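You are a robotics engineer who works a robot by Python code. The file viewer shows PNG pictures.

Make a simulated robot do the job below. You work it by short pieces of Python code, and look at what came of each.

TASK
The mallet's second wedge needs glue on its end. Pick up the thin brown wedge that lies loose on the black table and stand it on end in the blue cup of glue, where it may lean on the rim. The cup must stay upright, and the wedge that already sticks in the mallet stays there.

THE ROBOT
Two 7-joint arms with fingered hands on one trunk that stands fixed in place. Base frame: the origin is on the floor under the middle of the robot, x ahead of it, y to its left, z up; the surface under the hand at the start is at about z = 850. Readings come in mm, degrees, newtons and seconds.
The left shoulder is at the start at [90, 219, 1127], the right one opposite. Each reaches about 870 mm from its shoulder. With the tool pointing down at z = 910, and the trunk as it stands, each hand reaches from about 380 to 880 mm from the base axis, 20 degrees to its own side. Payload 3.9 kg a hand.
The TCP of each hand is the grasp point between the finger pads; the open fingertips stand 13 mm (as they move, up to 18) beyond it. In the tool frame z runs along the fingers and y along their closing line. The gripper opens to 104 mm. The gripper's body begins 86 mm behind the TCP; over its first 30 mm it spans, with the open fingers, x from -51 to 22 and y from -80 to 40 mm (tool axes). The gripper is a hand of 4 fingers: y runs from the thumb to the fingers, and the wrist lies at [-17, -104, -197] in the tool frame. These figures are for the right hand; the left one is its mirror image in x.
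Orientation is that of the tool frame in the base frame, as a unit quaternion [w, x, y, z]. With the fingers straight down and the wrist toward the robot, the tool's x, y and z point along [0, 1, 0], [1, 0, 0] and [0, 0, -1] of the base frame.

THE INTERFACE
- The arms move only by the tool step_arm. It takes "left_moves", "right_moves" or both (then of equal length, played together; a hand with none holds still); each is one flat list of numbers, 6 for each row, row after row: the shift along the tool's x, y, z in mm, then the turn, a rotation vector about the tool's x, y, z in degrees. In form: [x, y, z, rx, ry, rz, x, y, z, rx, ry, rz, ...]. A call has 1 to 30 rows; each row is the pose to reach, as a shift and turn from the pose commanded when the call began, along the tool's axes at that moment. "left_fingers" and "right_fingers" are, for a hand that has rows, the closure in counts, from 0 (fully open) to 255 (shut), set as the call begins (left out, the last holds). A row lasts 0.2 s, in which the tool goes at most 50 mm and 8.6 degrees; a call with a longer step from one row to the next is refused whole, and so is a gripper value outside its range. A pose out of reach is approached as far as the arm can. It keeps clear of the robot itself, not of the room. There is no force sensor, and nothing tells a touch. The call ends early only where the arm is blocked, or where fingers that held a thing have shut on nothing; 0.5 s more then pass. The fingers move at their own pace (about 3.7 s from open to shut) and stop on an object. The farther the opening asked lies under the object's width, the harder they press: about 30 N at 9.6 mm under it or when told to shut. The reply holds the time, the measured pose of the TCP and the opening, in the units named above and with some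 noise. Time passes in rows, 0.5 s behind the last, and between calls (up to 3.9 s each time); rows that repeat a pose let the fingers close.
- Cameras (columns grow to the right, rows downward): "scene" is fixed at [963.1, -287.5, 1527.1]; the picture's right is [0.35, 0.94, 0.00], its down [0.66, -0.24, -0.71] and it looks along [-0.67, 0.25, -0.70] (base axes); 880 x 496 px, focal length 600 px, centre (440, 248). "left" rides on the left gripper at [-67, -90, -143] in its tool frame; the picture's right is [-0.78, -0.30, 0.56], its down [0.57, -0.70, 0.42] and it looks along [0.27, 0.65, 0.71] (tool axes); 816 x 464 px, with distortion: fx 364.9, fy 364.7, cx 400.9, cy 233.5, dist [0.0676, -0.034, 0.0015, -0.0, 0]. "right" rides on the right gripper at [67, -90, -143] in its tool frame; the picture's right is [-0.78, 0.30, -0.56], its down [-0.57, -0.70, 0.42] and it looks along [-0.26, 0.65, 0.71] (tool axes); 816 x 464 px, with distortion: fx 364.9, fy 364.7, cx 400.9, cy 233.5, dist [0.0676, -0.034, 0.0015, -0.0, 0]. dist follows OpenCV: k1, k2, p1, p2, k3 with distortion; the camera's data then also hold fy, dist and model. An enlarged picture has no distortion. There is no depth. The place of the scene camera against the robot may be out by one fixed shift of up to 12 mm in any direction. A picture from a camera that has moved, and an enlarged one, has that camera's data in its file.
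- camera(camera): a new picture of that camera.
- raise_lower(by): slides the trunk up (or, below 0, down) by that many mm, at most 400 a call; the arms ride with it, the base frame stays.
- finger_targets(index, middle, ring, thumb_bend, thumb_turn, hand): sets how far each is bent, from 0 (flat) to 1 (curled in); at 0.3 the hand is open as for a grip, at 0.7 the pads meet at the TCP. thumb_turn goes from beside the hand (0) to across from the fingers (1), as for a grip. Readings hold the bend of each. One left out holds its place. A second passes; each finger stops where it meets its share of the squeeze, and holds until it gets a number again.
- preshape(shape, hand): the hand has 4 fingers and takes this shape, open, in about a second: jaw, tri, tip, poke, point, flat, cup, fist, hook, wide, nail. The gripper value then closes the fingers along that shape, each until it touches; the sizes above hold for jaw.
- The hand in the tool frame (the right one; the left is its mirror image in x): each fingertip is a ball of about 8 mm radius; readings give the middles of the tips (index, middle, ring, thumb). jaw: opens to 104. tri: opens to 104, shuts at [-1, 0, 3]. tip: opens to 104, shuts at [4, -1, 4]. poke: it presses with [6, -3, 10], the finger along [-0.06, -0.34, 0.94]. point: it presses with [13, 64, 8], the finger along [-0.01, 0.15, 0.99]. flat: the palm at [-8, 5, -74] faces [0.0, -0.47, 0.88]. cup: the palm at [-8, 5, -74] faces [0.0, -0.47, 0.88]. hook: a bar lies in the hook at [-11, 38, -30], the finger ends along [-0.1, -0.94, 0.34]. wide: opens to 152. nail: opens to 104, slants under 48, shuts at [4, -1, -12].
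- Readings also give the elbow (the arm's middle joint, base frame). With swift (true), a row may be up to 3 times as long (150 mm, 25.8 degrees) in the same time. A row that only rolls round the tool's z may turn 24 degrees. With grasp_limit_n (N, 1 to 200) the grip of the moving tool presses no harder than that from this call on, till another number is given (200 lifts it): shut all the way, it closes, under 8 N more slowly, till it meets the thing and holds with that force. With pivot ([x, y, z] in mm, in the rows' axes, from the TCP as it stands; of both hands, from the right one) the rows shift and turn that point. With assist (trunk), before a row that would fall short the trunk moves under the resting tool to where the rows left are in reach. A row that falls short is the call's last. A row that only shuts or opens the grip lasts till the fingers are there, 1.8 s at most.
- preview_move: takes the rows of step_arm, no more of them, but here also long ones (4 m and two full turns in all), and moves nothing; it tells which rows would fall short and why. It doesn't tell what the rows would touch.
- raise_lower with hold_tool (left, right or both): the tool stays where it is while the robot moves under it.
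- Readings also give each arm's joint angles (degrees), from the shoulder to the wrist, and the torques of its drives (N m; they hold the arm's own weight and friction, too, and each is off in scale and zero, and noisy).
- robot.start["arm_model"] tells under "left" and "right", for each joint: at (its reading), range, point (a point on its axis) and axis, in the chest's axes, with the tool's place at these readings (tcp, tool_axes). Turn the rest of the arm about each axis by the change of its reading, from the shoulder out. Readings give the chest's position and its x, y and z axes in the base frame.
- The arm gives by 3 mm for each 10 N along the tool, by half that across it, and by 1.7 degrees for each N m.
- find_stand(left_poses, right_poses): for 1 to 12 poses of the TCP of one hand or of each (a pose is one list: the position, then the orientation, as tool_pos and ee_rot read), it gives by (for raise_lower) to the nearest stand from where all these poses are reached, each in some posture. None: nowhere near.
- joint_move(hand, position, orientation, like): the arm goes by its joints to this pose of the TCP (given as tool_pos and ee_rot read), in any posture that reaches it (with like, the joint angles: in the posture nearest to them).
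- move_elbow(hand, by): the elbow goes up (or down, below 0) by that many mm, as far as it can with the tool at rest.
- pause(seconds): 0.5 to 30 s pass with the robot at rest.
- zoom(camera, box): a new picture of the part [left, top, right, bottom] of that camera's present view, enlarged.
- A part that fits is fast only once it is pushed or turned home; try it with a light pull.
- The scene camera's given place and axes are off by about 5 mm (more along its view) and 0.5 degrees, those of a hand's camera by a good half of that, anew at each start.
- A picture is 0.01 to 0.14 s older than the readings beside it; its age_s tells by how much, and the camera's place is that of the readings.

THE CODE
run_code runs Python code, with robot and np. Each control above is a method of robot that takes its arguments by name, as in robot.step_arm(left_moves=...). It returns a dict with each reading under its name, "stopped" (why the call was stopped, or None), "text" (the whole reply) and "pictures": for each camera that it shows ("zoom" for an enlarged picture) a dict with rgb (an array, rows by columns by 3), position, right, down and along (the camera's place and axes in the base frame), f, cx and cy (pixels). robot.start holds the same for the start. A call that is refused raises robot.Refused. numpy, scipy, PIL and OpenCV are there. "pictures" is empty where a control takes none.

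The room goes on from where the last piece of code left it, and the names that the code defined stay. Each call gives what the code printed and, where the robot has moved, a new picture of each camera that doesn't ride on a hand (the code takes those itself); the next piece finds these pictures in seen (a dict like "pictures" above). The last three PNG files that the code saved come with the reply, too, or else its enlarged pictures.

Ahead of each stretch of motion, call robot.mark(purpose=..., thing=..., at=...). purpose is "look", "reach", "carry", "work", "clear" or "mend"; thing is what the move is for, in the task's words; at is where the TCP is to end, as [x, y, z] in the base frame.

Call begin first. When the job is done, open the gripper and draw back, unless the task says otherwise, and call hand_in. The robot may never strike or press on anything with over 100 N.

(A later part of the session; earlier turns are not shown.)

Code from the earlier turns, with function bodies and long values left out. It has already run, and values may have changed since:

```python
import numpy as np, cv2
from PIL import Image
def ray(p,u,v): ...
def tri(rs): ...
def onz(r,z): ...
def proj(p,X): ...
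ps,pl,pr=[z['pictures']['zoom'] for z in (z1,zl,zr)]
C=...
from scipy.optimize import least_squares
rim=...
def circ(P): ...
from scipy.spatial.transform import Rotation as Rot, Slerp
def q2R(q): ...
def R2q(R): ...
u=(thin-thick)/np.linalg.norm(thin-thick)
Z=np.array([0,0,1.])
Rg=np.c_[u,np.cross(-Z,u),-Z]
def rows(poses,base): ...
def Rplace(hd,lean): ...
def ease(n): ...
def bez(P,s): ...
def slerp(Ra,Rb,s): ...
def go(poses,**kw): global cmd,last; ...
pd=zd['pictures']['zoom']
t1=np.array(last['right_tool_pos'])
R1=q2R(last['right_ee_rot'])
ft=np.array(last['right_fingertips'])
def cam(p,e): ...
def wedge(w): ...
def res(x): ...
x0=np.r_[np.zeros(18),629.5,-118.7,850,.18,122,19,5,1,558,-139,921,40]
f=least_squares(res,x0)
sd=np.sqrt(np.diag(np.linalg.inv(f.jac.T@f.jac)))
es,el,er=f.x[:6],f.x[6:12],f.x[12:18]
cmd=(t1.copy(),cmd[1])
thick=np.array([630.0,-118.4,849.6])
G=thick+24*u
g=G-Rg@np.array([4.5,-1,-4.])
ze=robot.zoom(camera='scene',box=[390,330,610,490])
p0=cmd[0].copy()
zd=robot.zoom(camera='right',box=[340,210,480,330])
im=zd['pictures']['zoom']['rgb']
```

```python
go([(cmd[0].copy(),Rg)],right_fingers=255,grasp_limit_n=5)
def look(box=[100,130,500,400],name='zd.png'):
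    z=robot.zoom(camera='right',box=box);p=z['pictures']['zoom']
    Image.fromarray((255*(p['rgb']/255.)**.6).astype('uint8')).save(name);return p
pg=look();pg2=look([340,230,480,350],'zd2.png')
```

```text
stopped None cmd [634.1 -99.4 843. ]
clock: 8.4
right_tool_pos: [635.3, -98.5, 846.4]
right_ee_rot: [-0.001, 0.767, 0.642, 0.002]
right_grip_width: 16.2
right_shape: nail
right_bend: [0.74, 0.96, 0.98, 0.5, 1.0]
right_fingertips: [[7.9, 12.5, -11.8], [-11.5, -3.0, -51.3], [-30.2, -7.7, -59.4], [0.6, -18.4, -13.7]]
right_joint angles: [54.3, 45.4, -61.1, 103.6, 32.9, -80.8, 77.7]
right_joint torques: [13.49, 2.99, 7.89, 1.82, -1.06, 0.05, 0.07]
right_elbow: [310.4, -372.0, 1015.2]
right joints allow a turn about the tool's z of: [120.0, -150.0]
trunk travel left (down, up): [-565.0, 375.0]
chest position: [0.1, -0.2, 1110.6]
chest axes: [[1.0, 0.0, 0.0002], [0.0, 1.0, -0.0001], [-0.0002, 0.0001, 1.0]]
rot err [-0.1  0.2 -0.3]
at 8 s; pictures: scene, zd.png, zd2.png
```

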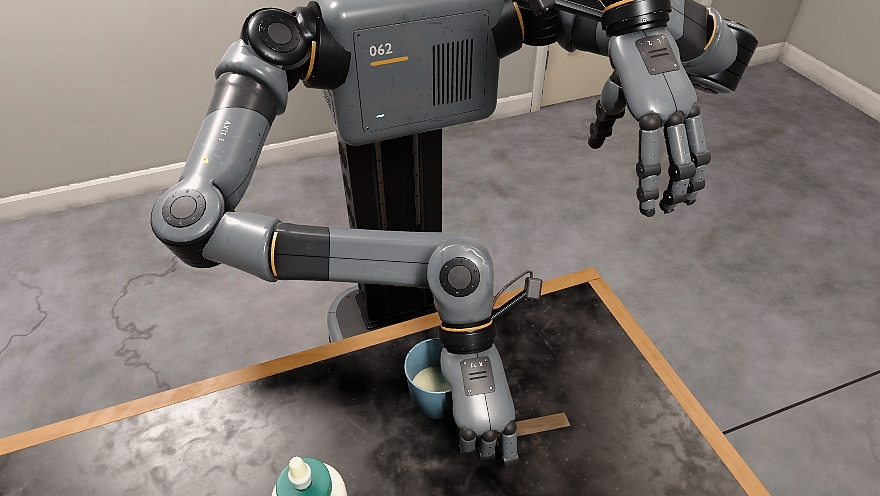

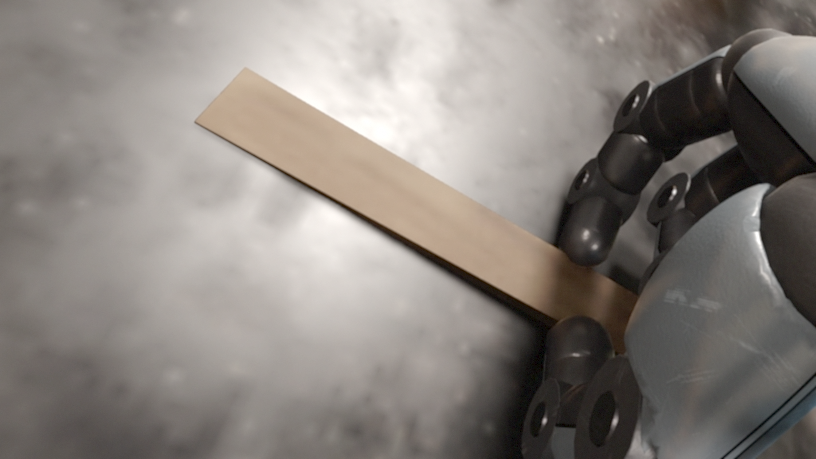

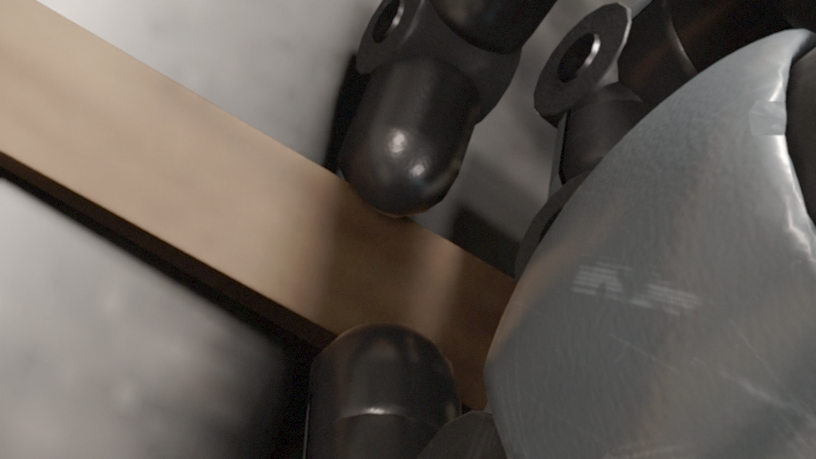

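```python
cup=np.array([558.4,-138.4,853.])
Rp,h=Rplace(-60,17)
robot.mark(purpose='carry',thing='thin brown wedge',at=[float(x) for x in cup+14*h-Rp[:,0]*97-Rp@np.array([4,-3,-6])])
p0=cmd[0].copy()
go([(p0+Z*d,Rg) for d in (5,13,21,29,37,45,53,61)])
pg=look();pg2=look([340,230,480,350],'zd2.png')
ze=robot.zoom(camera='scene',box=[440,350,610,470]);Image.fromarray(ze['pictures']['zoom']['rgb']).save('ze.png')
```

```text
stopped None cmd [634.1 -99.4 904. ]
clock: 10.5
right_tool_pos: [634.0, -99.7, 903.8]
right_ee_rot: [-0.002, 0.767, 0.642, -0.001]
right_grip_width: 13.5
right_shape: nail
right_bend: [0.74, 1.0, 1.0, 0.5, 1.0]
right_fingertips: [[7.5, 11.5, -12.3], [-11.4, -2.3, -56.5], [-29.9, -6.6, -62.2], [-0.2, -17.4, -12.6]]
right_joint angles: [57.9, 46.7, -56.4, 106.6, 38.1, -86.8, 75.3]
right_joint torques: [15.84, 3.02, 9.56, 1.57, -1.39, 0.23, 0.03]
right_elbow: [319.9, -376.8, 1033.8]
right joints allow a turn about the tool's z of: [120.0, -150.0]
trunk travel left (down, up): [-565.0, 375.0]
chest position: [0.4, -0.4, 1110.6]
chest axes: [[1.0, 0.0, -0.0001], [0.0, 1.0, 0.0001], [0.0001, -0.0001, 1.0]]
rot err [ 0.2  0.1 -0.3]
at 10 s; pictures: scene, zd.png, zd2.png, ze.png
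```

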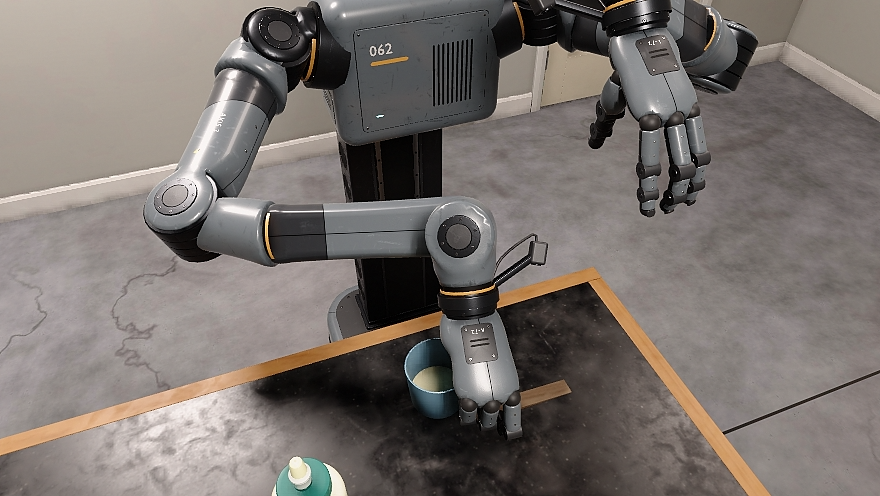

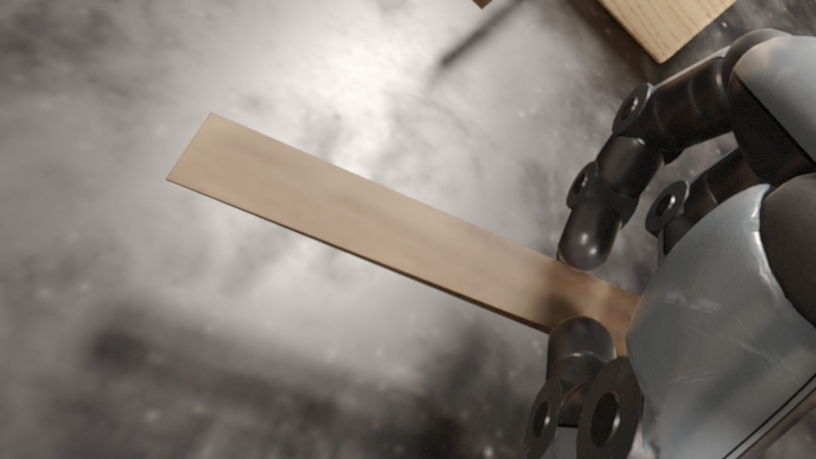

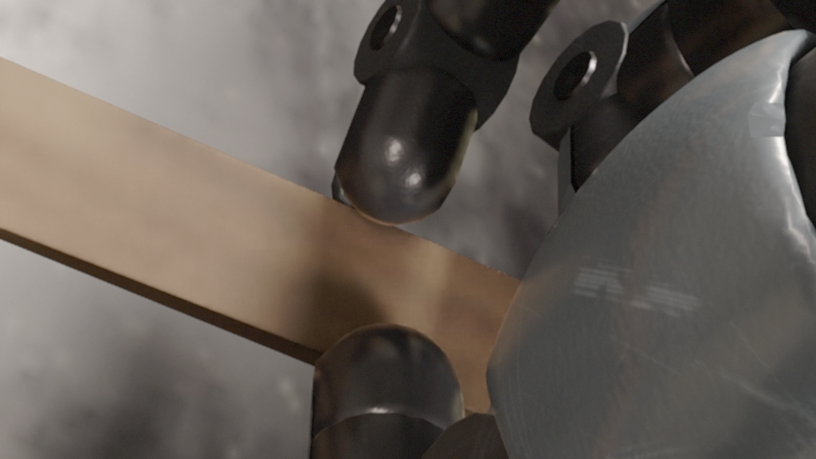

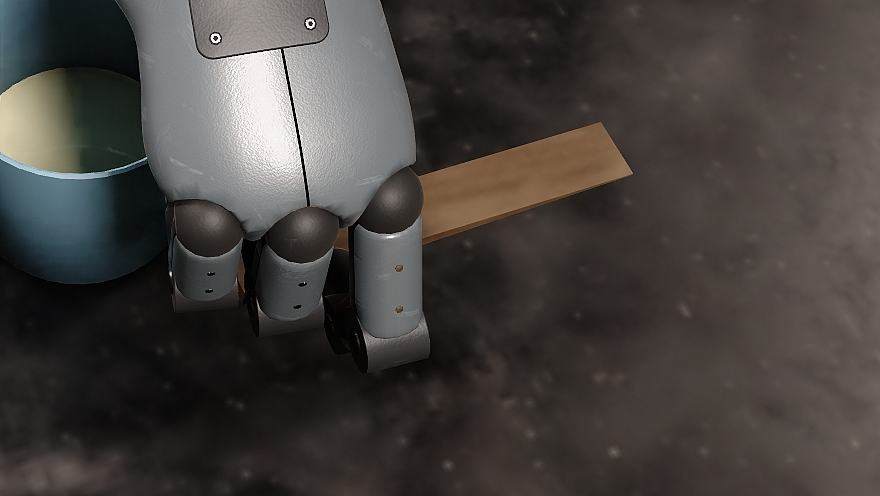

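```python
def wl(w,t,R):
    # wedge frame: origin at middle of thin end, x toward the tip, y toward the index finger, z down
    Rw=R@Rot.from_rotvec(np.radians(w[3:])).as_matrix();o=t+R@w[:3];L,W,T,tt=122.5,19.05,5.8,.8
    loc={'thin_near':(0,-W/2,-tt/2),'thin_far':(0,W/2,-tt/2),'thick_near':(-L,-W/2,-T/2),'thick_far':(-L,W/2,-T/2),
         'thin_nearB':(0,-W/2,tt/2),'thin_farB':(0,W/2,tt/2),'thick_nearB':(-L,-W/2,T/2),'thick_farB':(-L,W/2,T/2)}
    return {k:o+Rw@np.array(v) for k,v in loc.items()}
def fitw(obs,t,R,w0):
    def r(w):
        Wd=wl(w,t,R);o=[]
        for q,pts,eds in obs:
            for k,uv in pts:o+=list(proj(q,Wd[k])[0]-uv)
            for s,uv in eds:
                a,b=proj(q,np.array([Wd['thin_'+s],Wd['thick_'+s]]));d=(b-a)/np.linalg.norm(b-a);v=np.array(uv)-a;o.append(d[0]*v[1]-d[1]*v[0])
        return np.array(o)
    s=least_squares(r,w0);print('fit',s.x,'res',s.fun);return s.x
t2=np.array(last['right_tool_pos']);R2=q2R(last['right_ee_rot'])
o1=(cam(pg,er),[('thin_near',(166,180)),('thin_far',(210,112))],[('near',(548,327)),('far',(640,295))])
o2=(cam(ze['pictures']['zoom'],es),[('thin_near',(601,122)),('thin_far',(633,173))],[('near',(424,175)),('far',(423,238))])
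w=fitw([o1,o2],t2,R2,[100,-15,-5,0,0,-10.]);fitw([o1],t2,R2,w)
Rw=Rot.from_rotvec(np.radians(w[3:])).as_matrix()
print({k:R2.T@(v-t2) for k,v in wl(w,t2,R2).items()})
for hd in (-80,-60,-45):
    Rpw,h=Rplace(hd,17);Rt=Rpw@Rw.T;tip=cup+14*h;P=tip-Rt@w[:3]
    print(hd,P,'wrist',P+Rt@[-17,-104,-197],'cam',P+Rt@[67,-90,-143],'thumb',P+Rt@[22,-45,-50],P+Rt@[12,-40,-20],'index',P+Rt@[22,45,-20],np.degrees(Rot.from_matrix(Rg.T@Rt).magnitude()))
    print(robot.preview_move(right_moves=rows([(P+95*Z-14*h,Rt),(P,Rt),(P-Rt[:,2]*60+60*Z,Rt)],cmd))['text'].split('\n')[0])
```

```text
fit [ 98.3 -19.1  -1.   -2.5  -2.  -10.1] res [-3.4 -3.  -1.5 -3.3  0.3 -0.1 -5.9  1.3 -5.5  1.5  0.1  0.1]
fit [ 99.2 -15.8   6.2  -7.3  -2.8 -10. ] res [-0.  0. -0.  0.  0.  0.]
{'thin_near': array([ 96.6, -28.4,  -1. ]), 'thin_far': array([100. ,  -9.7,  -1.8]), 'thick_near': array([-23.8,  -7.1,  -8.2]), 'thick_far': array([-20.4,  11.6,  -9. ]), 'thin_nearB': array([ 96.6, -28.4,  -0.2]), 'thin_farB': array([100. ,  -9.7,  -1. ]), 'thick_nearB': array([-24. ,  -6.8,  -2.4]), 'thick_farB': array([-20.6,  11.9,  -3.2])}
-80 [ 568.  -185.3  947.2] wrist [ 439.   -14.7 1011.7] cam [469.5 -35.4 917.9] thumb [ 520.1 -134.5  936.2] [ 527.6 -165.6  936.4] index [ 612.5 -155.6  940.2] 71.28180393776796
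every row is in reach
-60 [ 583.5 -179.2  947.2] wrist [ 403.9  -63.  1011.7] cam [439.7 -72.  917.9] thumb [ 521.1 -147.8  936.2] [ 538.7 -174.5  936.4] index [ 615.1 -136.1  940.2] 75.68946102124038
every row is in reach
-45 [ 593.2 -171.3  947.2] wrist [ 389.7 -105.6 1011.7] cam [ 426.5 -105.   917.9] thumb [ 524.8 -157.1  936.2] [ 548.7 -178.4  936.4] index [ 612.6 -121.5  940.2] 81.66789694534859
every row is in reach
at 10 s; pictures: scene
```

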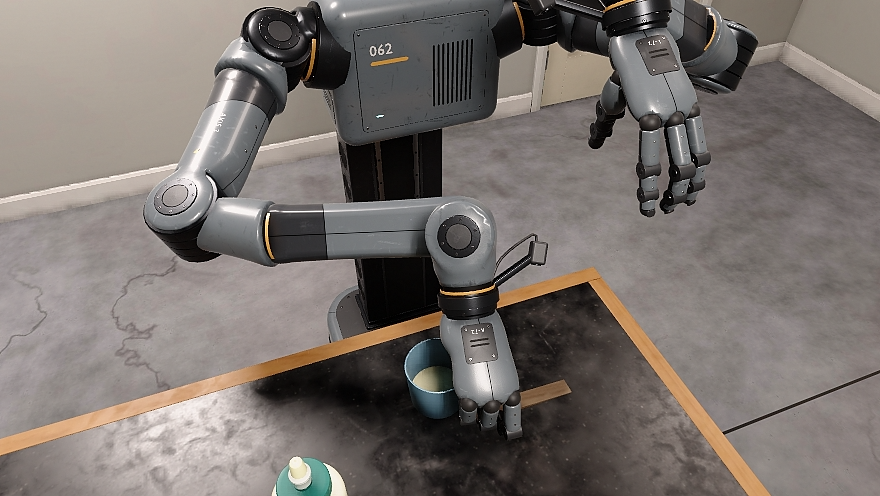

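```python
Rpw,h=Rplace(-60,17);Rt=Rpw@Rw.T
tipH=np.array([cup[0],cup[1],942.]);PH=tipH-Rt@w[:3]
p0=cmd[0].copy()
path=[(bez([p0,p0+np.array([0,0,90]),PH+np.array([25,25,15]),PH],s),slerp(Rg,Rt,s**1.2)) for s in ease(20)]
pts=np.array([w[:3],(w[:3]+[4,-3,-5])/2,[22,-45,-50],[0,-50,-20],[67,-90,-143],[-45,0,-40],[0,-20,-4]])
mn=1e9
for p,R in path:
    X=p+pts@R.T;d=np.hypot(np.maximum(np.linalg.norm(X[:,:2]-cup[:2],axis=1)-40,0),np.maximum(X[:,2]-920,0));mn=min(mn,d.min())
print('least clearance',mn)
assert mn>12
go(path)
c=robot.camera(camera='right');P2=c['pictures']['right'];Image.fromarray(P2['rgb']).save('r1.png')
pg=look()
ze=robot.zoom(camera='scene',box=[340,240,560,430]);Image.fromarray(ze['pictures']['zoom']['rgb']).save('ze.png')
```

```text
least clearance 16.020261811274853
stopped None cmd [ 576.5 -167.1 1036.2]
clock: 15.0
right_tool_pos: [576.6, -165.5, 1036.6]
right_ee_rot: [0.519, 0.479, 0.659, -0.258]
right_grip_width: 13.1
right_shape: nail
right_bend: [0.74, 1.0, 1.0, 0.5, 1.0]
right_fingertips: [[7.5, 11.5, -12.3], [-11.4, -2.3, -56.5], [-29.9, -6.6, -62.2], [0.7, -18.9, -13.4]]
right_joint angles: [80.0, 58.1, -87.7, 127.1, 8.4, -107.2, 39.2]
right_joint torques: [13.35, 2.83, 8.66, -0.37, -1.42, -0.46, 0.14]
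right_elbow: [324.9, -387.9, 1140.3]
right joints allow a turn about the tool's z of: [20.0, -150.0]
trunk travel left (down, up): [-565.0, 375.0]
chest position: [-0.9, 0.9, 1114.1]
chest axes: [[1.0, 0.0, -0.0002], [0.0, 1.0, 0.0001], [0.0002, -0.0001, 1.0]]
rot err [ 0.  -0.   0.2]
at 15 s; pictures: scene, r1.png, zd.png, ze.png
```

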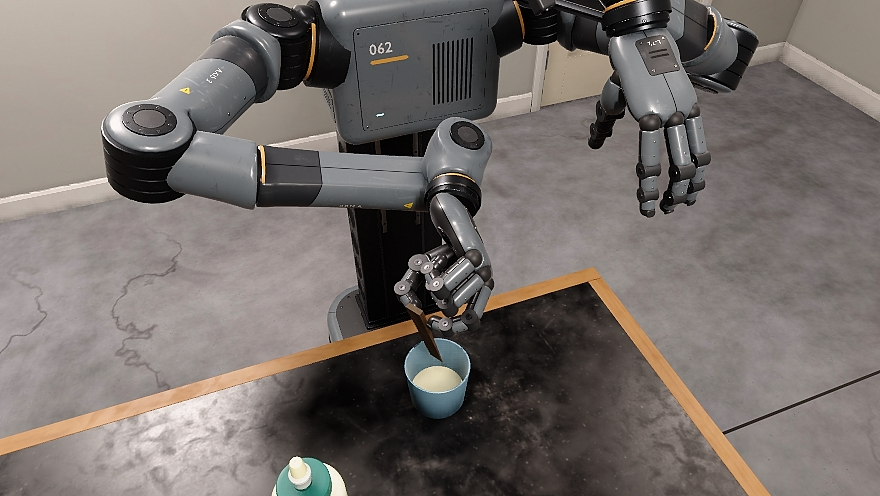

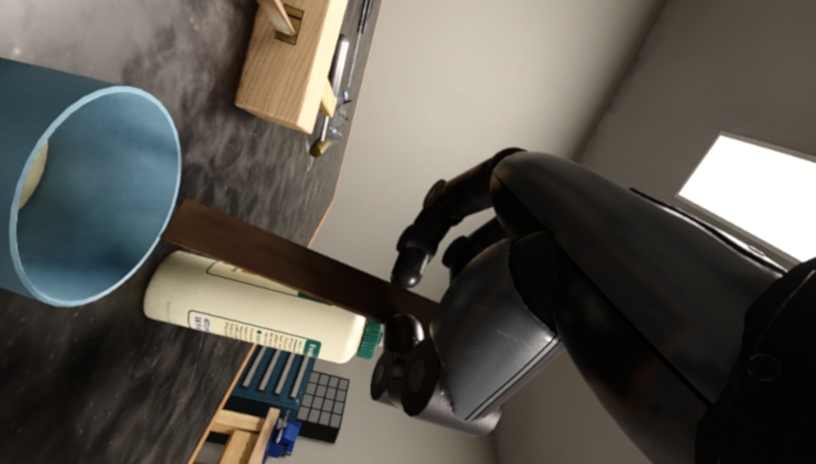

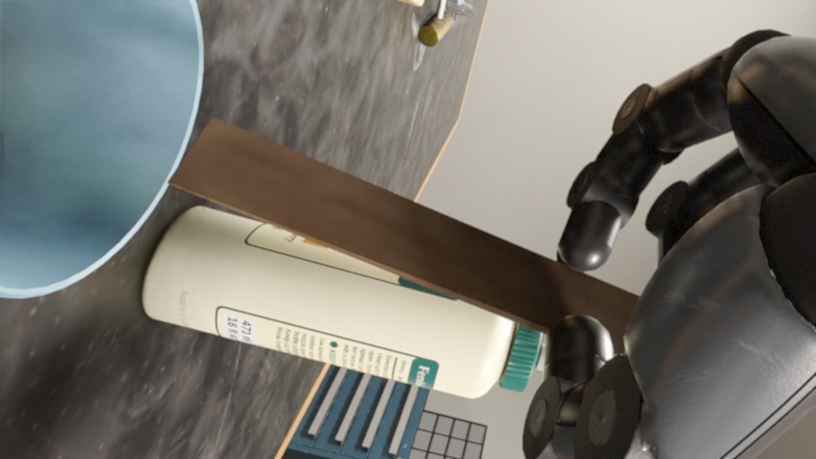

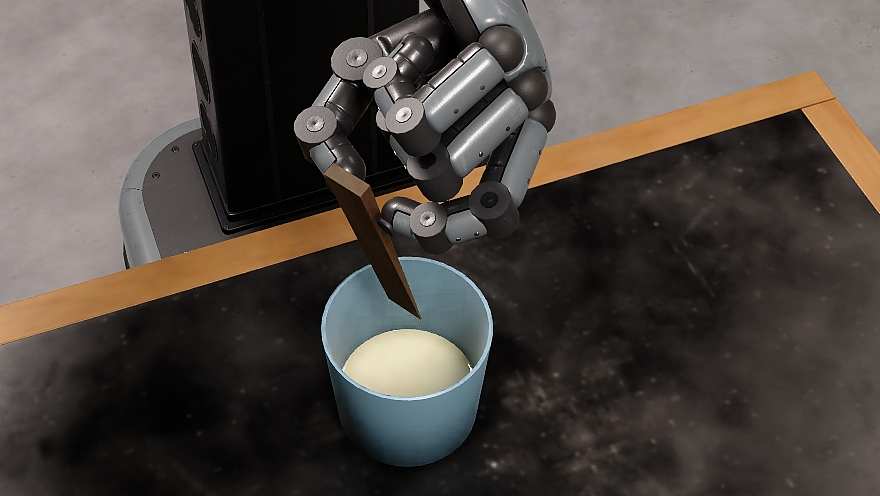

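```python
t3=np.array(last['right_tool_pos']);R3=q2R(last['right_ee_rot'])
ze2=robot.zoom(camera='scene',box=[370,292,510,372]);pe2=ze2['pictures']['zoom']
def draw(p,e,W_,name,extra=None):
    im=(255*(p['rgb']/255.)**.6).astype('uint8').copy();q=cam(p,e)
    for k,X in W_.items():
        cv2.circle(im,tuple(int(round(x)) for x in proj(q,X)[0]),2,(255,0,0),-1)
    a=np.linspace(0,2*np.pi,36)
    for uv in proj(q,np.c_[cup[0]+40.06*np.cos(a),cup[1]+40.06*np.sin(a),np.full(36,919.85)]):cv2.circle(im,tuple(int(round(x)) for x in uv),1,(255,255,0),-1)
    Image.fromarray(im).save(name)
draw(pe2,es,wl(w,t3,R3),'a.png');draw(P2,er,wl(w,t3,R3),'b.png')
```

```text
at 15 s; pictures: a.png, b.png
```

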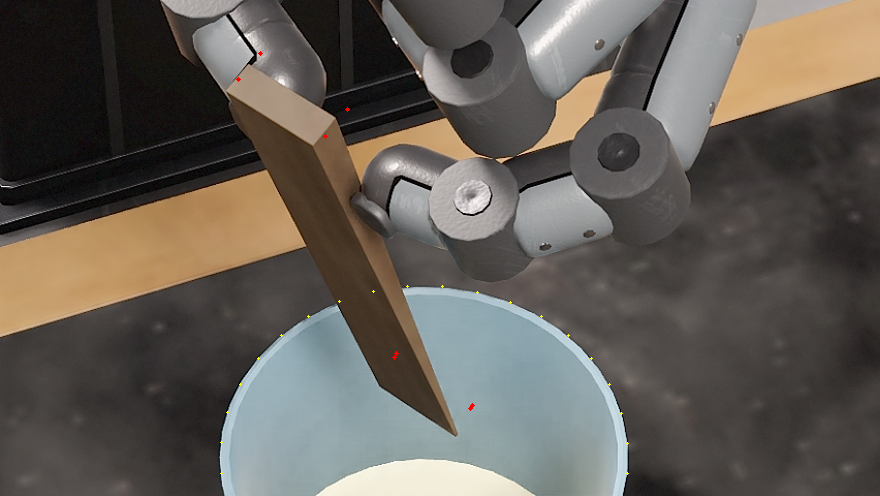

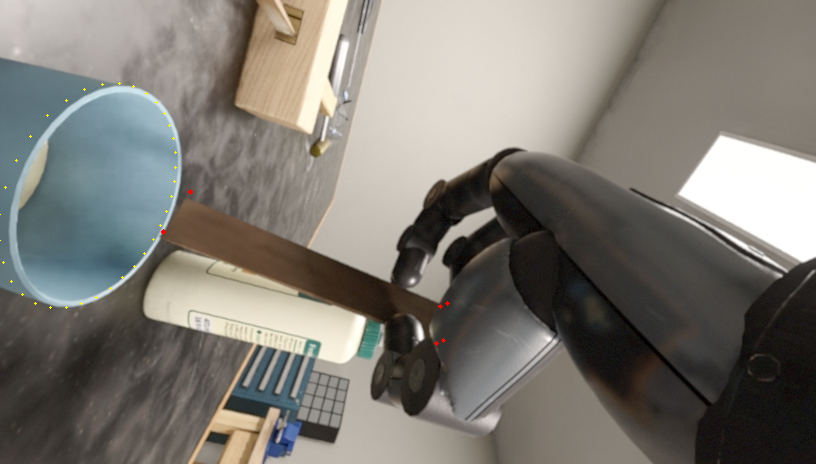

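```python
obs3=[(pg,'r',[('thin_near',(169,184)),('thin_far',(212,117))],[('near',(548,327)),('far',(638,294))]),
      (pe2,'s',[('thin_nearB',(380,386)),('thin_farB',(456,436)),('thick_near',(249,65)),('thick_nearB',(226,91)),('thick_far',(336,119)),('thick_farB',(315,146))],[])]
rimP2=[(122,85),(181,165),(65,306),(9,230),(150,258),(50,124),(160,103),(28,293)]
rimpg=[(204,60),(195,0),(20,298),(120,250)]
def res2(x):
    o=list(res(x[:30]));E={'s':x[:6],'r':x[12:18]};dt=x[36:39];o+=list(dt/.7)
    Wd=wl(x[30:36],t3+dt,R3)
    def cc(p,k):
        q=cam(p,E[k])
        if k=='r':q['position']=q['position']+dt
        return q
    for p,k,pts,eds in obs3:
        q=cc(p,k)
        for n,uv in pts:o+=list((proj(q,Wd[n])[0]-uv)/1.5)
        for s,uv in eds:
            a,b=proj(q,np.array([Wd['thin_'+s],Wd['thick_'+s]]));d=(b-a)/np.linalg.norm(b-a);v=np.array(uv)-a;o.append((d[0]*v[1]-d[1]*v[0])/1.5)
    cx,cy,cz,cr=x[26:30]
    for p,pts in ((P2,rimP2),(pg,rimpg)):
        for uv in pts:o.append((np.linalg.norm(onz(ray(cc(p,'r'),*uv),cz)[:2]-[cx,cy])-cr)/.7)
    o.append((x[20]-849.7)/.7)
    return np.array(o)
f2=least_squares(res2,np.r_[f.x,w,0,0,0]);print(f2.cost,f2.x[:18].reshape(3,6),f2.x[18:30],f2.x[30:],sep='\n')
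es,el,er=f2.x[:6],f2.x[6:12],f2.x[12:18];w=f2.x[30:36];cup[:2]=f2.x[26:28]
W3=wl(w,t3,R3);print(W3)
Rw=Rot.from_rotvec(np.radians(w[3:])).as_matrix();print(np.round(R3@Rw,3).tolist())
```

```text
14.705049092315868
[[ 4.3 -7.6  0.7  0.3 -0.1  0.2]
 [-0.6  1.6 -0.5  0.1  0.   0.2]
 [ 0.1 -1.7  0.7 -0.  -0.   0.2]]
[ 629.9 -117.5  850.3    0.2  122.6   19.     5.9    1.   558.1 -137.3
  921.2   40. ]
[ 99.6 -19.1   3.5  -3.6  -3.8  -9.5  -0.2   0.4  -0.5]
{'thin_near': array([ 552.4, -144.5,  939.6]), 'thin_far': array([ 568.8, -134.8,  940. ]), 'thick_near': array([ 565.5, -170.8, 1058.6]), 'thick_far': array([ 581.9, -161.1, 1058.9]), 'thin_nearB': array([ 552.8, -145.2,  939.4]), 'thin_farB': array([ 569.1, -135.5,  939.8]), 'thick_nearB': array([ 568.4, -175.6, 1057.1]), 'thick_farB': array([ 584.8, -165.9, 1057.4])}
[[-0.117, 0.86, 0.496], [0.232, 0.509, -0.829], [-0.966, 0.018, -0.259]]
at 15 s; pictures: none, as the robot has not moved
```

```python
Rwb=R3@Rw;ax=Rwb[:,0];n=Rwb[:,2].copy();n[2]=0;n/=np.linalg.norm(n)
tipNow=t3+R3@w[:3]
atrim=np.array([cup[0],cup[1],921.2])+n*33.3
tipF=atrim+ax*((854.0-921.2)/ax[2]);D=tipF-tipNow
print(tipF,tipF-cup,D)
p0=cmd[0].copy();Rt=cmd[1].copy()
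robot.mark(purpose='carry',thing='thin brown wedge',at=[float(x) for x in t3+D])
path=[(bez([p0,p0+np.array([0.2*D[0],0.2*D[1],0.6*D[2]]),p0+D],s),Rt) for s in ease(12)]
print(robot.preview_move(right_moves=rows(path,cmd))['text'])
go(path)
c=robot.camera(camera='right');P3=c['pictures']['right'];Image.fromarray(P3['rgb']).save('r1.png')
pg4=look()
ze=robot.zoom(camera='scene',box=[350,315,530,425]);pe4=ze['pictures']['zoom']
t4=np.array(last['right_tool_pos']);R4=q2R(last['right_ee_rot'])
draw(pe4,es,wl(w,t4,R4),'a.png');print(wl(w,t4,R4))
```

```text
[ 567.1 -149.7  854. ] [  8.9 -12.4   1. ] [  6.3  -9.7 -85.7]
every row is in reach
right fingertips at the last pose, as now bent (base frame): [[588.0, -159.0, 949.0], [556.0, -135.0, 979.0], [550.0, -138.0, 998.0], [561.0, -173.0, 951.0]]
stopped None cmd [ 582.8 -176.8  950.5]
clock: 17.9
right_tool_pos: [583.7, -176.5, 950.0]
right_ee_rot: [0.518, 0.478, 0.66, -0.259]
right_grip_width: 13.1
right_shape: nail
right_bend: [0.74, 1.0, 1.0, 0.5, 1.0]
right_fingertips: [[7.5, 11.5, -12.3], [-11.4, -2.3, -56.5], [-29.9, -6.6, -62.2], [0.7, -18.9, -13.4]]
right_joint angles: [74.0, 55.3, -95.3, 121.5, 0.2, -104.0, 46.2]
right_joint torques: [12.49, 2.52, 8.08, 0.69, -0.98, -0.3, 0.08]
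right_elbow: [324.8, -388.7, 1108.0]
right joints allow a turn about the tool's z of: [120.0, -220.0]
trunk travel left (down, up): [-565.0, 375.0]
chest position: [0.3, -0.2, 1110.5]
chest axes: [[1.0, 0.0, -0.0001], [0.0, 1.0, -0.0001], [0.0001, 0.0001, 1.0]]
rot err [ 0.1  0.  -0. ]
{'thin_near': array([ 559.1, -155.6,  853.1]), 'thin_far': array([ 575.5, -145.9,  853.4]), 'thick_near': array([ 572.7, -181.8,  972. ]), 'thick_far': array([ 589.1, -172.1,  972.3]), 'thin_nearB': array([ 559.5, -156.3,  852.9]), 'thin_farB': array([ 575.9, -146.6,  853.2]), 'thick_nearB': array([ 575.5, -186.6,  970.5]), 'thick_farB': array([ 591.9, -176.9,  970.8])}
at 18 s; pictures: scene, r1.png, zd.png, a.png
```

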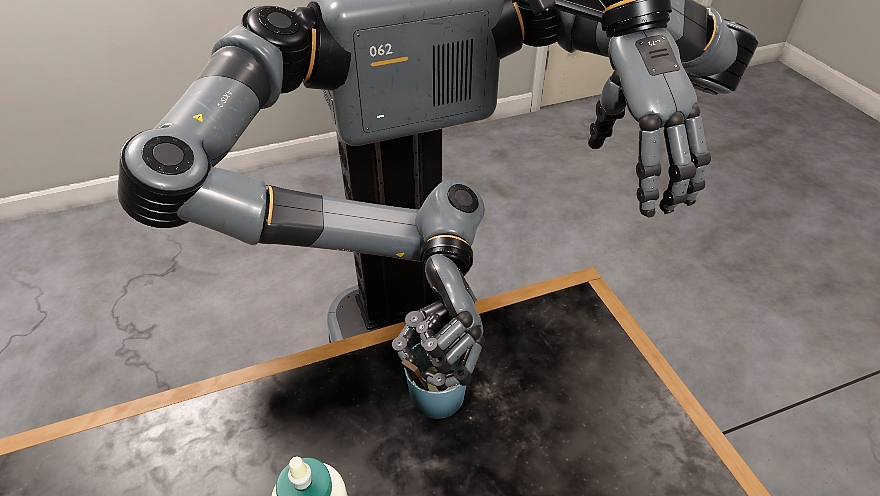

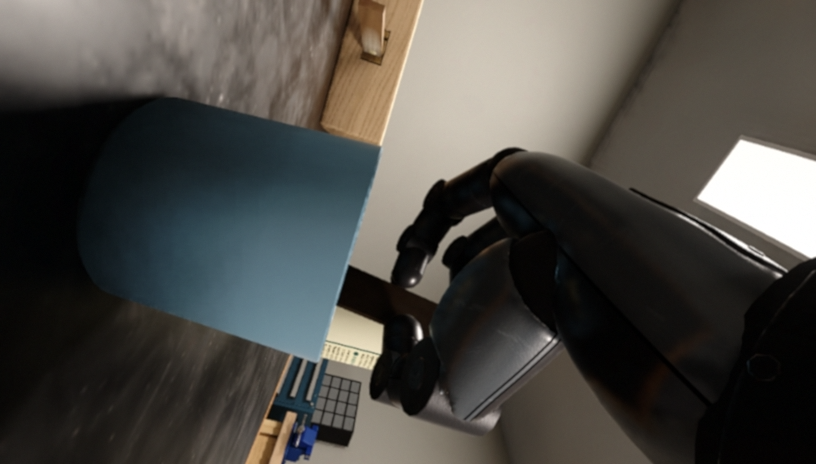

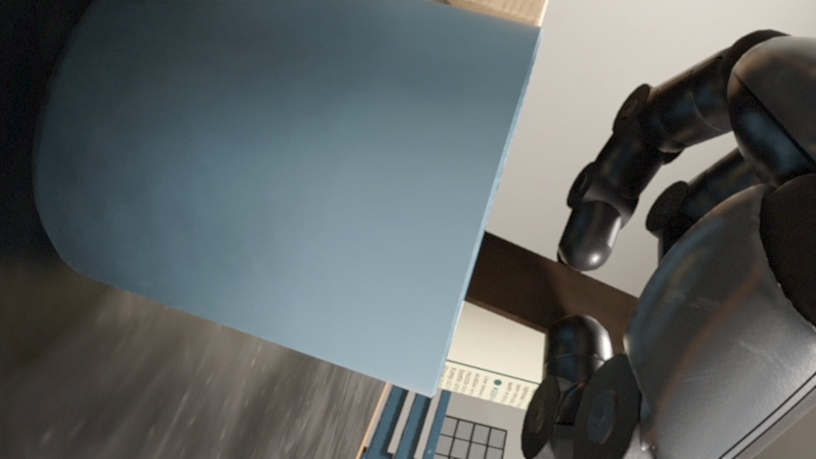

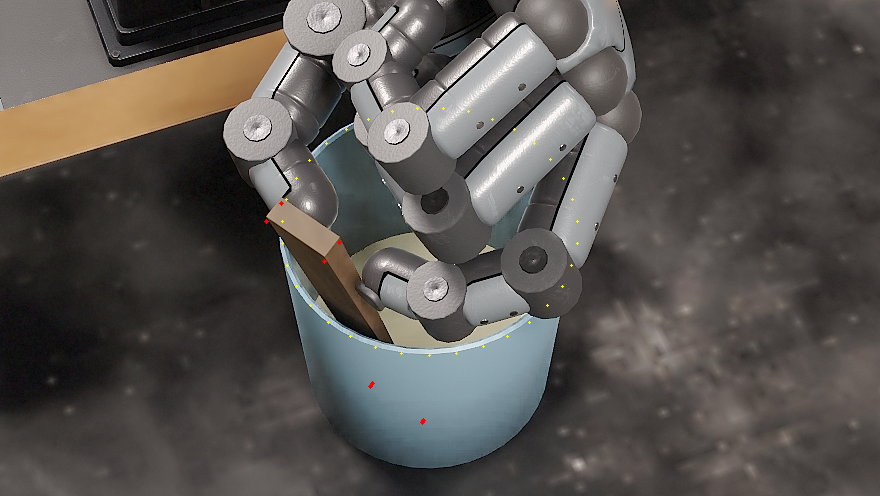

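```python
back=cmd[0]-Rt[:,2]*65+Z*85
robot.mark(purpose='clear',thing='thin brown wedge',at=[float(x) for x in back])
go([(cmd[0].copy(),Rt)],right_fingers=150)
pg5=look()
ze=robot.zoom(camera='scene',box=[350,315,530,425]);pe5=ze['pictures']['zoom']
draw(pe5,es,wl(w,t4,R4),'a.png')
```

```text
stopped None cmd [ 582.8 -176.8  950.5]
clock: 19.4
right_tool_pos: [583.8, -176.8, 949.8]
right_ee_rot: [0.518, 0.478, 0.66, -0.259]
right_grip_width: 43.0
right_shape: nail
right_bend: [0.64, 0.93, 0.95, 0.42, 1.0]
right_fingertips: [[10.1, 28.2, -12.1], [-10.8, -3.8, -46.1], [-30.3, -7.4, -53.8], [0.0, -30.2, -13.0]]
right_joint angles: [74.0, 55.3, -95.3, 121.5, 0.2, -104.0, 46.2]
right_joint torques: [13.37, 3.07, 8.5, 0.78, -1.33, -0.48, 0.09]
right_elbow: [324.8, -388.7, 1108.0]
right joints allow a turn about the tool's z of: [120.0, -220.0]
trunk travel left (down, up): [-565.0, 375.0]
chest position: [0.4, -0.3, 1110.5]
chest axes: [[1.0, 0.0, -0.0002], [0.0, 1.0, 0.0], [0.0002, 0.0, 1.0]]
rot err [ 0.1  0.  -0. ]
at 19 s; pictures: scene, zd.png, a.png
```

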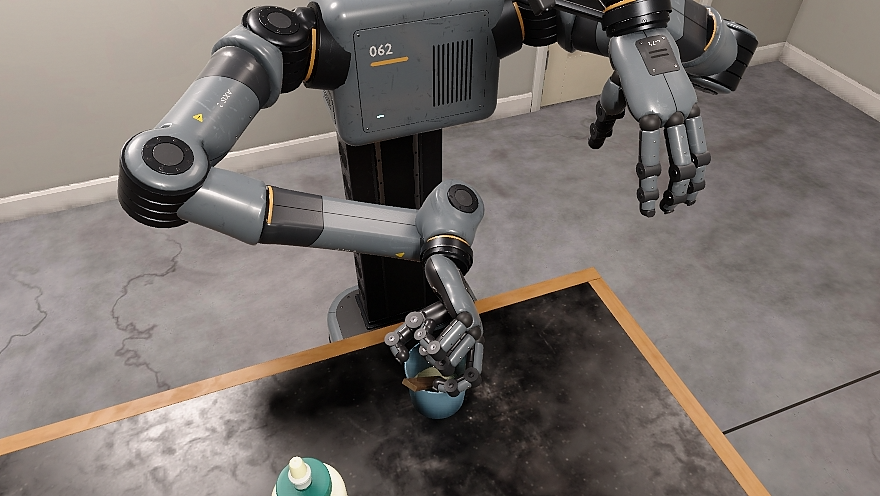

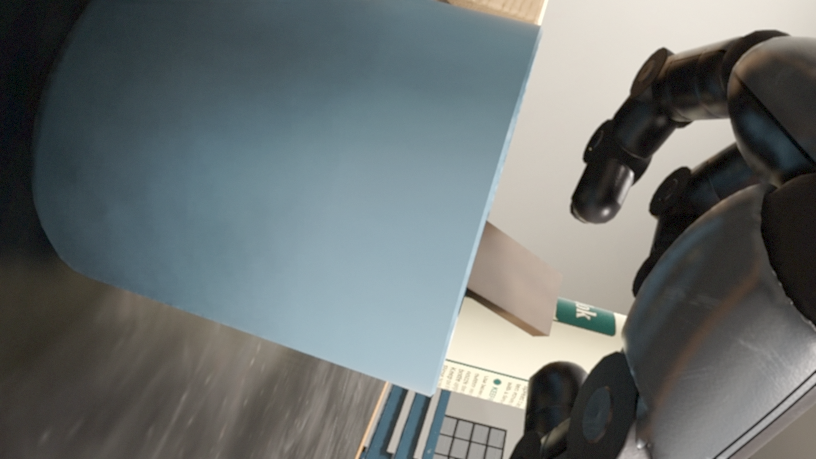

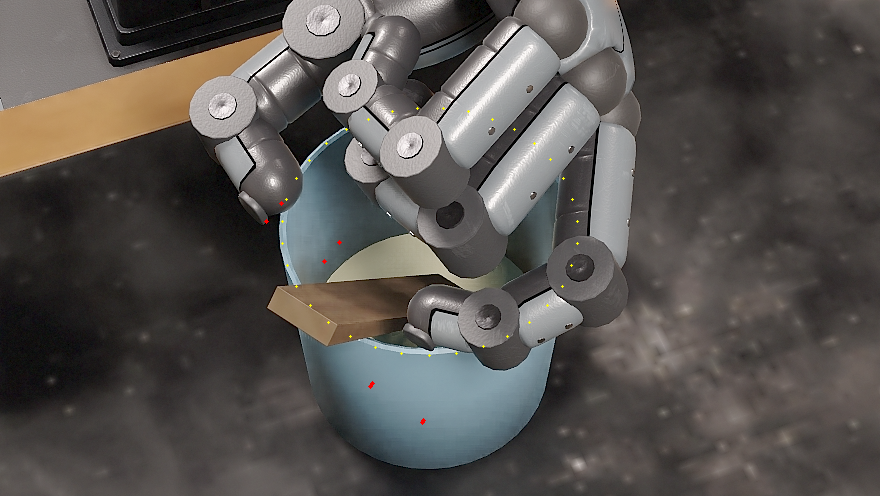

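```python
I=np.eye(3)
o1=(cam(pe5,es),[('thick_near',(278,286)),('thick_nearB',(268,309)),('thick_far',(337,323)),('thick_farB',(327,345))],[('near',(440,274)),('far',(404,316))])
o2=(cam(pg5,er),[('thick_near',(550,335)),('thick_far',(561,274))],[('near',(468,288)),('far',(487,222))])
Rq,_=Rplace(-58,43)
wb=fitw([o1,o2],np.zeros(3),Rq,np.r_[Rq.T@(cup-29*n),0,0,0])
Wb=wl(wb,np.zeros(3),Rq);print(Wb)
a=(Rq@Rot.from_rotvec(np.radians(wb[3:])).as_matrix())[:,0];print('lean',np.degrees(np.arccos(-a[2])),'foot',Rq@wb[:3],Rq@wb[:3]-cup)
```

```text
fit [-887.7  399.  -301.9   -1.5   -0.7   -1.8] res [-0.5  0.7 -0.2 -1.8  0.6  1.2  0.8 -0.1 -0.2  0.6 -1.   0.8  1.1  0.
 -0.7  0.7]
{'thin_near': array([ 534.2, -119.8,  855.4]), 'thin_far': array([ 549.9, -109.1,  855.3]), 'thick_near': array([ 580. , -186.2,  947.7]), 'thick_far': array([ 595.8, -175.5,  947.6]), 'thin_nearB': array([ 534.5, -120.3,  854.9]), 'thin_farB': array([ 550.3, -109.6,  854.8]), 'thick_nearB': array([ 582.4, -189.8,  943.7]), 'thick_farB': array([ 598.1, -179.1,  943.6])}
lean 42.352712279882795 foot [ 542.2 -114.7  855.1] [-15.9  22.6   2.1]
at 19 s; pictures: none, as the robot has not moved
```

```python
p0=cmd[0].copy();back=p0+np.array([-40,25,115.])
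path=[(bez([p0,p0+np.array([-15,22,45.]),back],s),Rt) for s in ease(10)]
pv=robot.preview_move(right_moves=rows(path,cmd))['text'];print(pv)
assert pv.startswith('every row')
robot.mark(purpose='clear',thing='thin brown wedge',at=[float(x) for x in back])
go(path,right_fingers=0)
ze=robot.zoom(camera='scene',box=[360,330,520,425]);Image.fromarray(ze['pictures']['zoom']['rgb']).save('ze.png')
Image.fromarray(robot.camera(camera='right')['pictures']['right']['rgb']).save('r1.png')
Image.fromarray(robot.camera(camera='left')['pictures']['left']['rgb']).save('l1.png')
```

```text
every row is in reach
right fingertips at the last pose, as now bent (base frame): [[563.0, -127.0, 1065.0], [519.0, -119.0, 1090.0], [513.0, -120.0, 1110.0], [510.0, -153.0, 1065.0]]
stopped None cmd [ 542.8 -151.8 1065.5]
clock: 21.9
right_tool_pos: [542.9, -150.6, 1065.4]
right_ee_rot: [0.518, 0.478, 0.66, -0.259]
right_grip_width: 99.4
right_shape: nail
right_bend: [0.32, 0.93, 0.95, 0.34, 0.98]
right_fingertips: [[11.7, 57.8, 3.0], [-10.8, -3.8, -46.1], [-30.3, -7.4, -53.8], [0.3, -59.3, 1.3]]
right_joint angles: [82.6, 57.4, -84.4, 132.8, 12.8, -114.1, 37.9]
right_joint torques: [12.71, 3.07, 8.66, -0.42, -1.29, -0.21, 0.08]
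right_elbow: [326.1, -382.5, 1149.3]
right joints allow a turn about the tool's z of: [70.0, -120.0]
trunk travel left (down, up): [-565.0, 375.0]
chest position: [0.5, -0.2, 1110.6]
chest axes: [[1.0, 0.0, -0.0003], [0.0, 1.0, -0.0001], [0.0003, 0.0001, 1.0]]
rot err [ 0.1  0.  -0. ]
at 22 s; pictures: scene, ze.png, r1.png, l1.png
```

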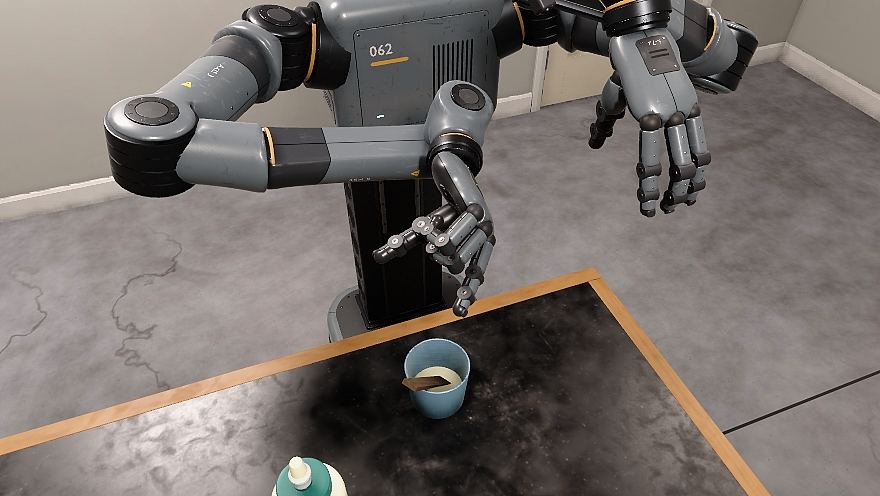

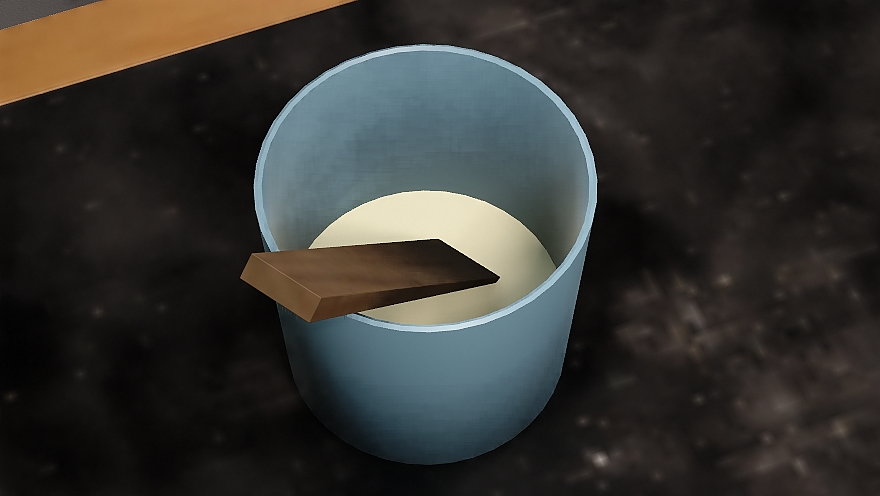

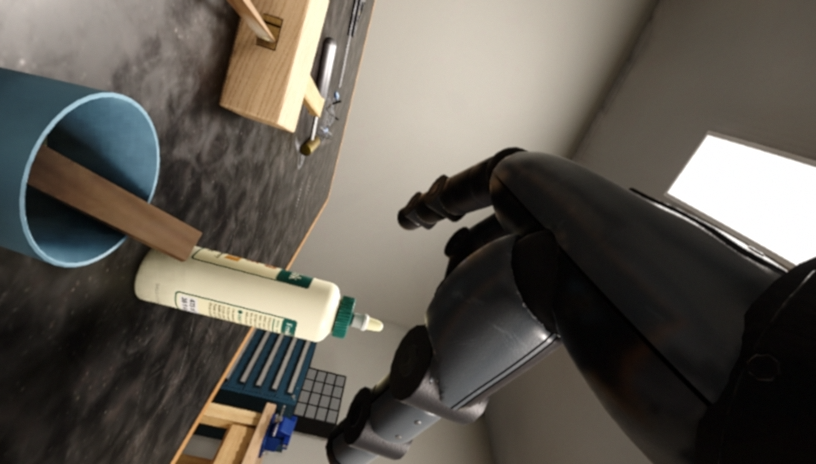

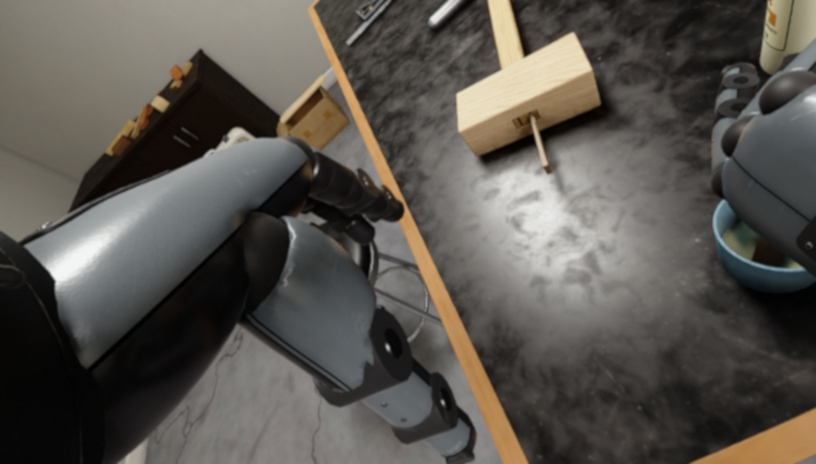

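Request:
hand_in()

```text
Handed in.
```

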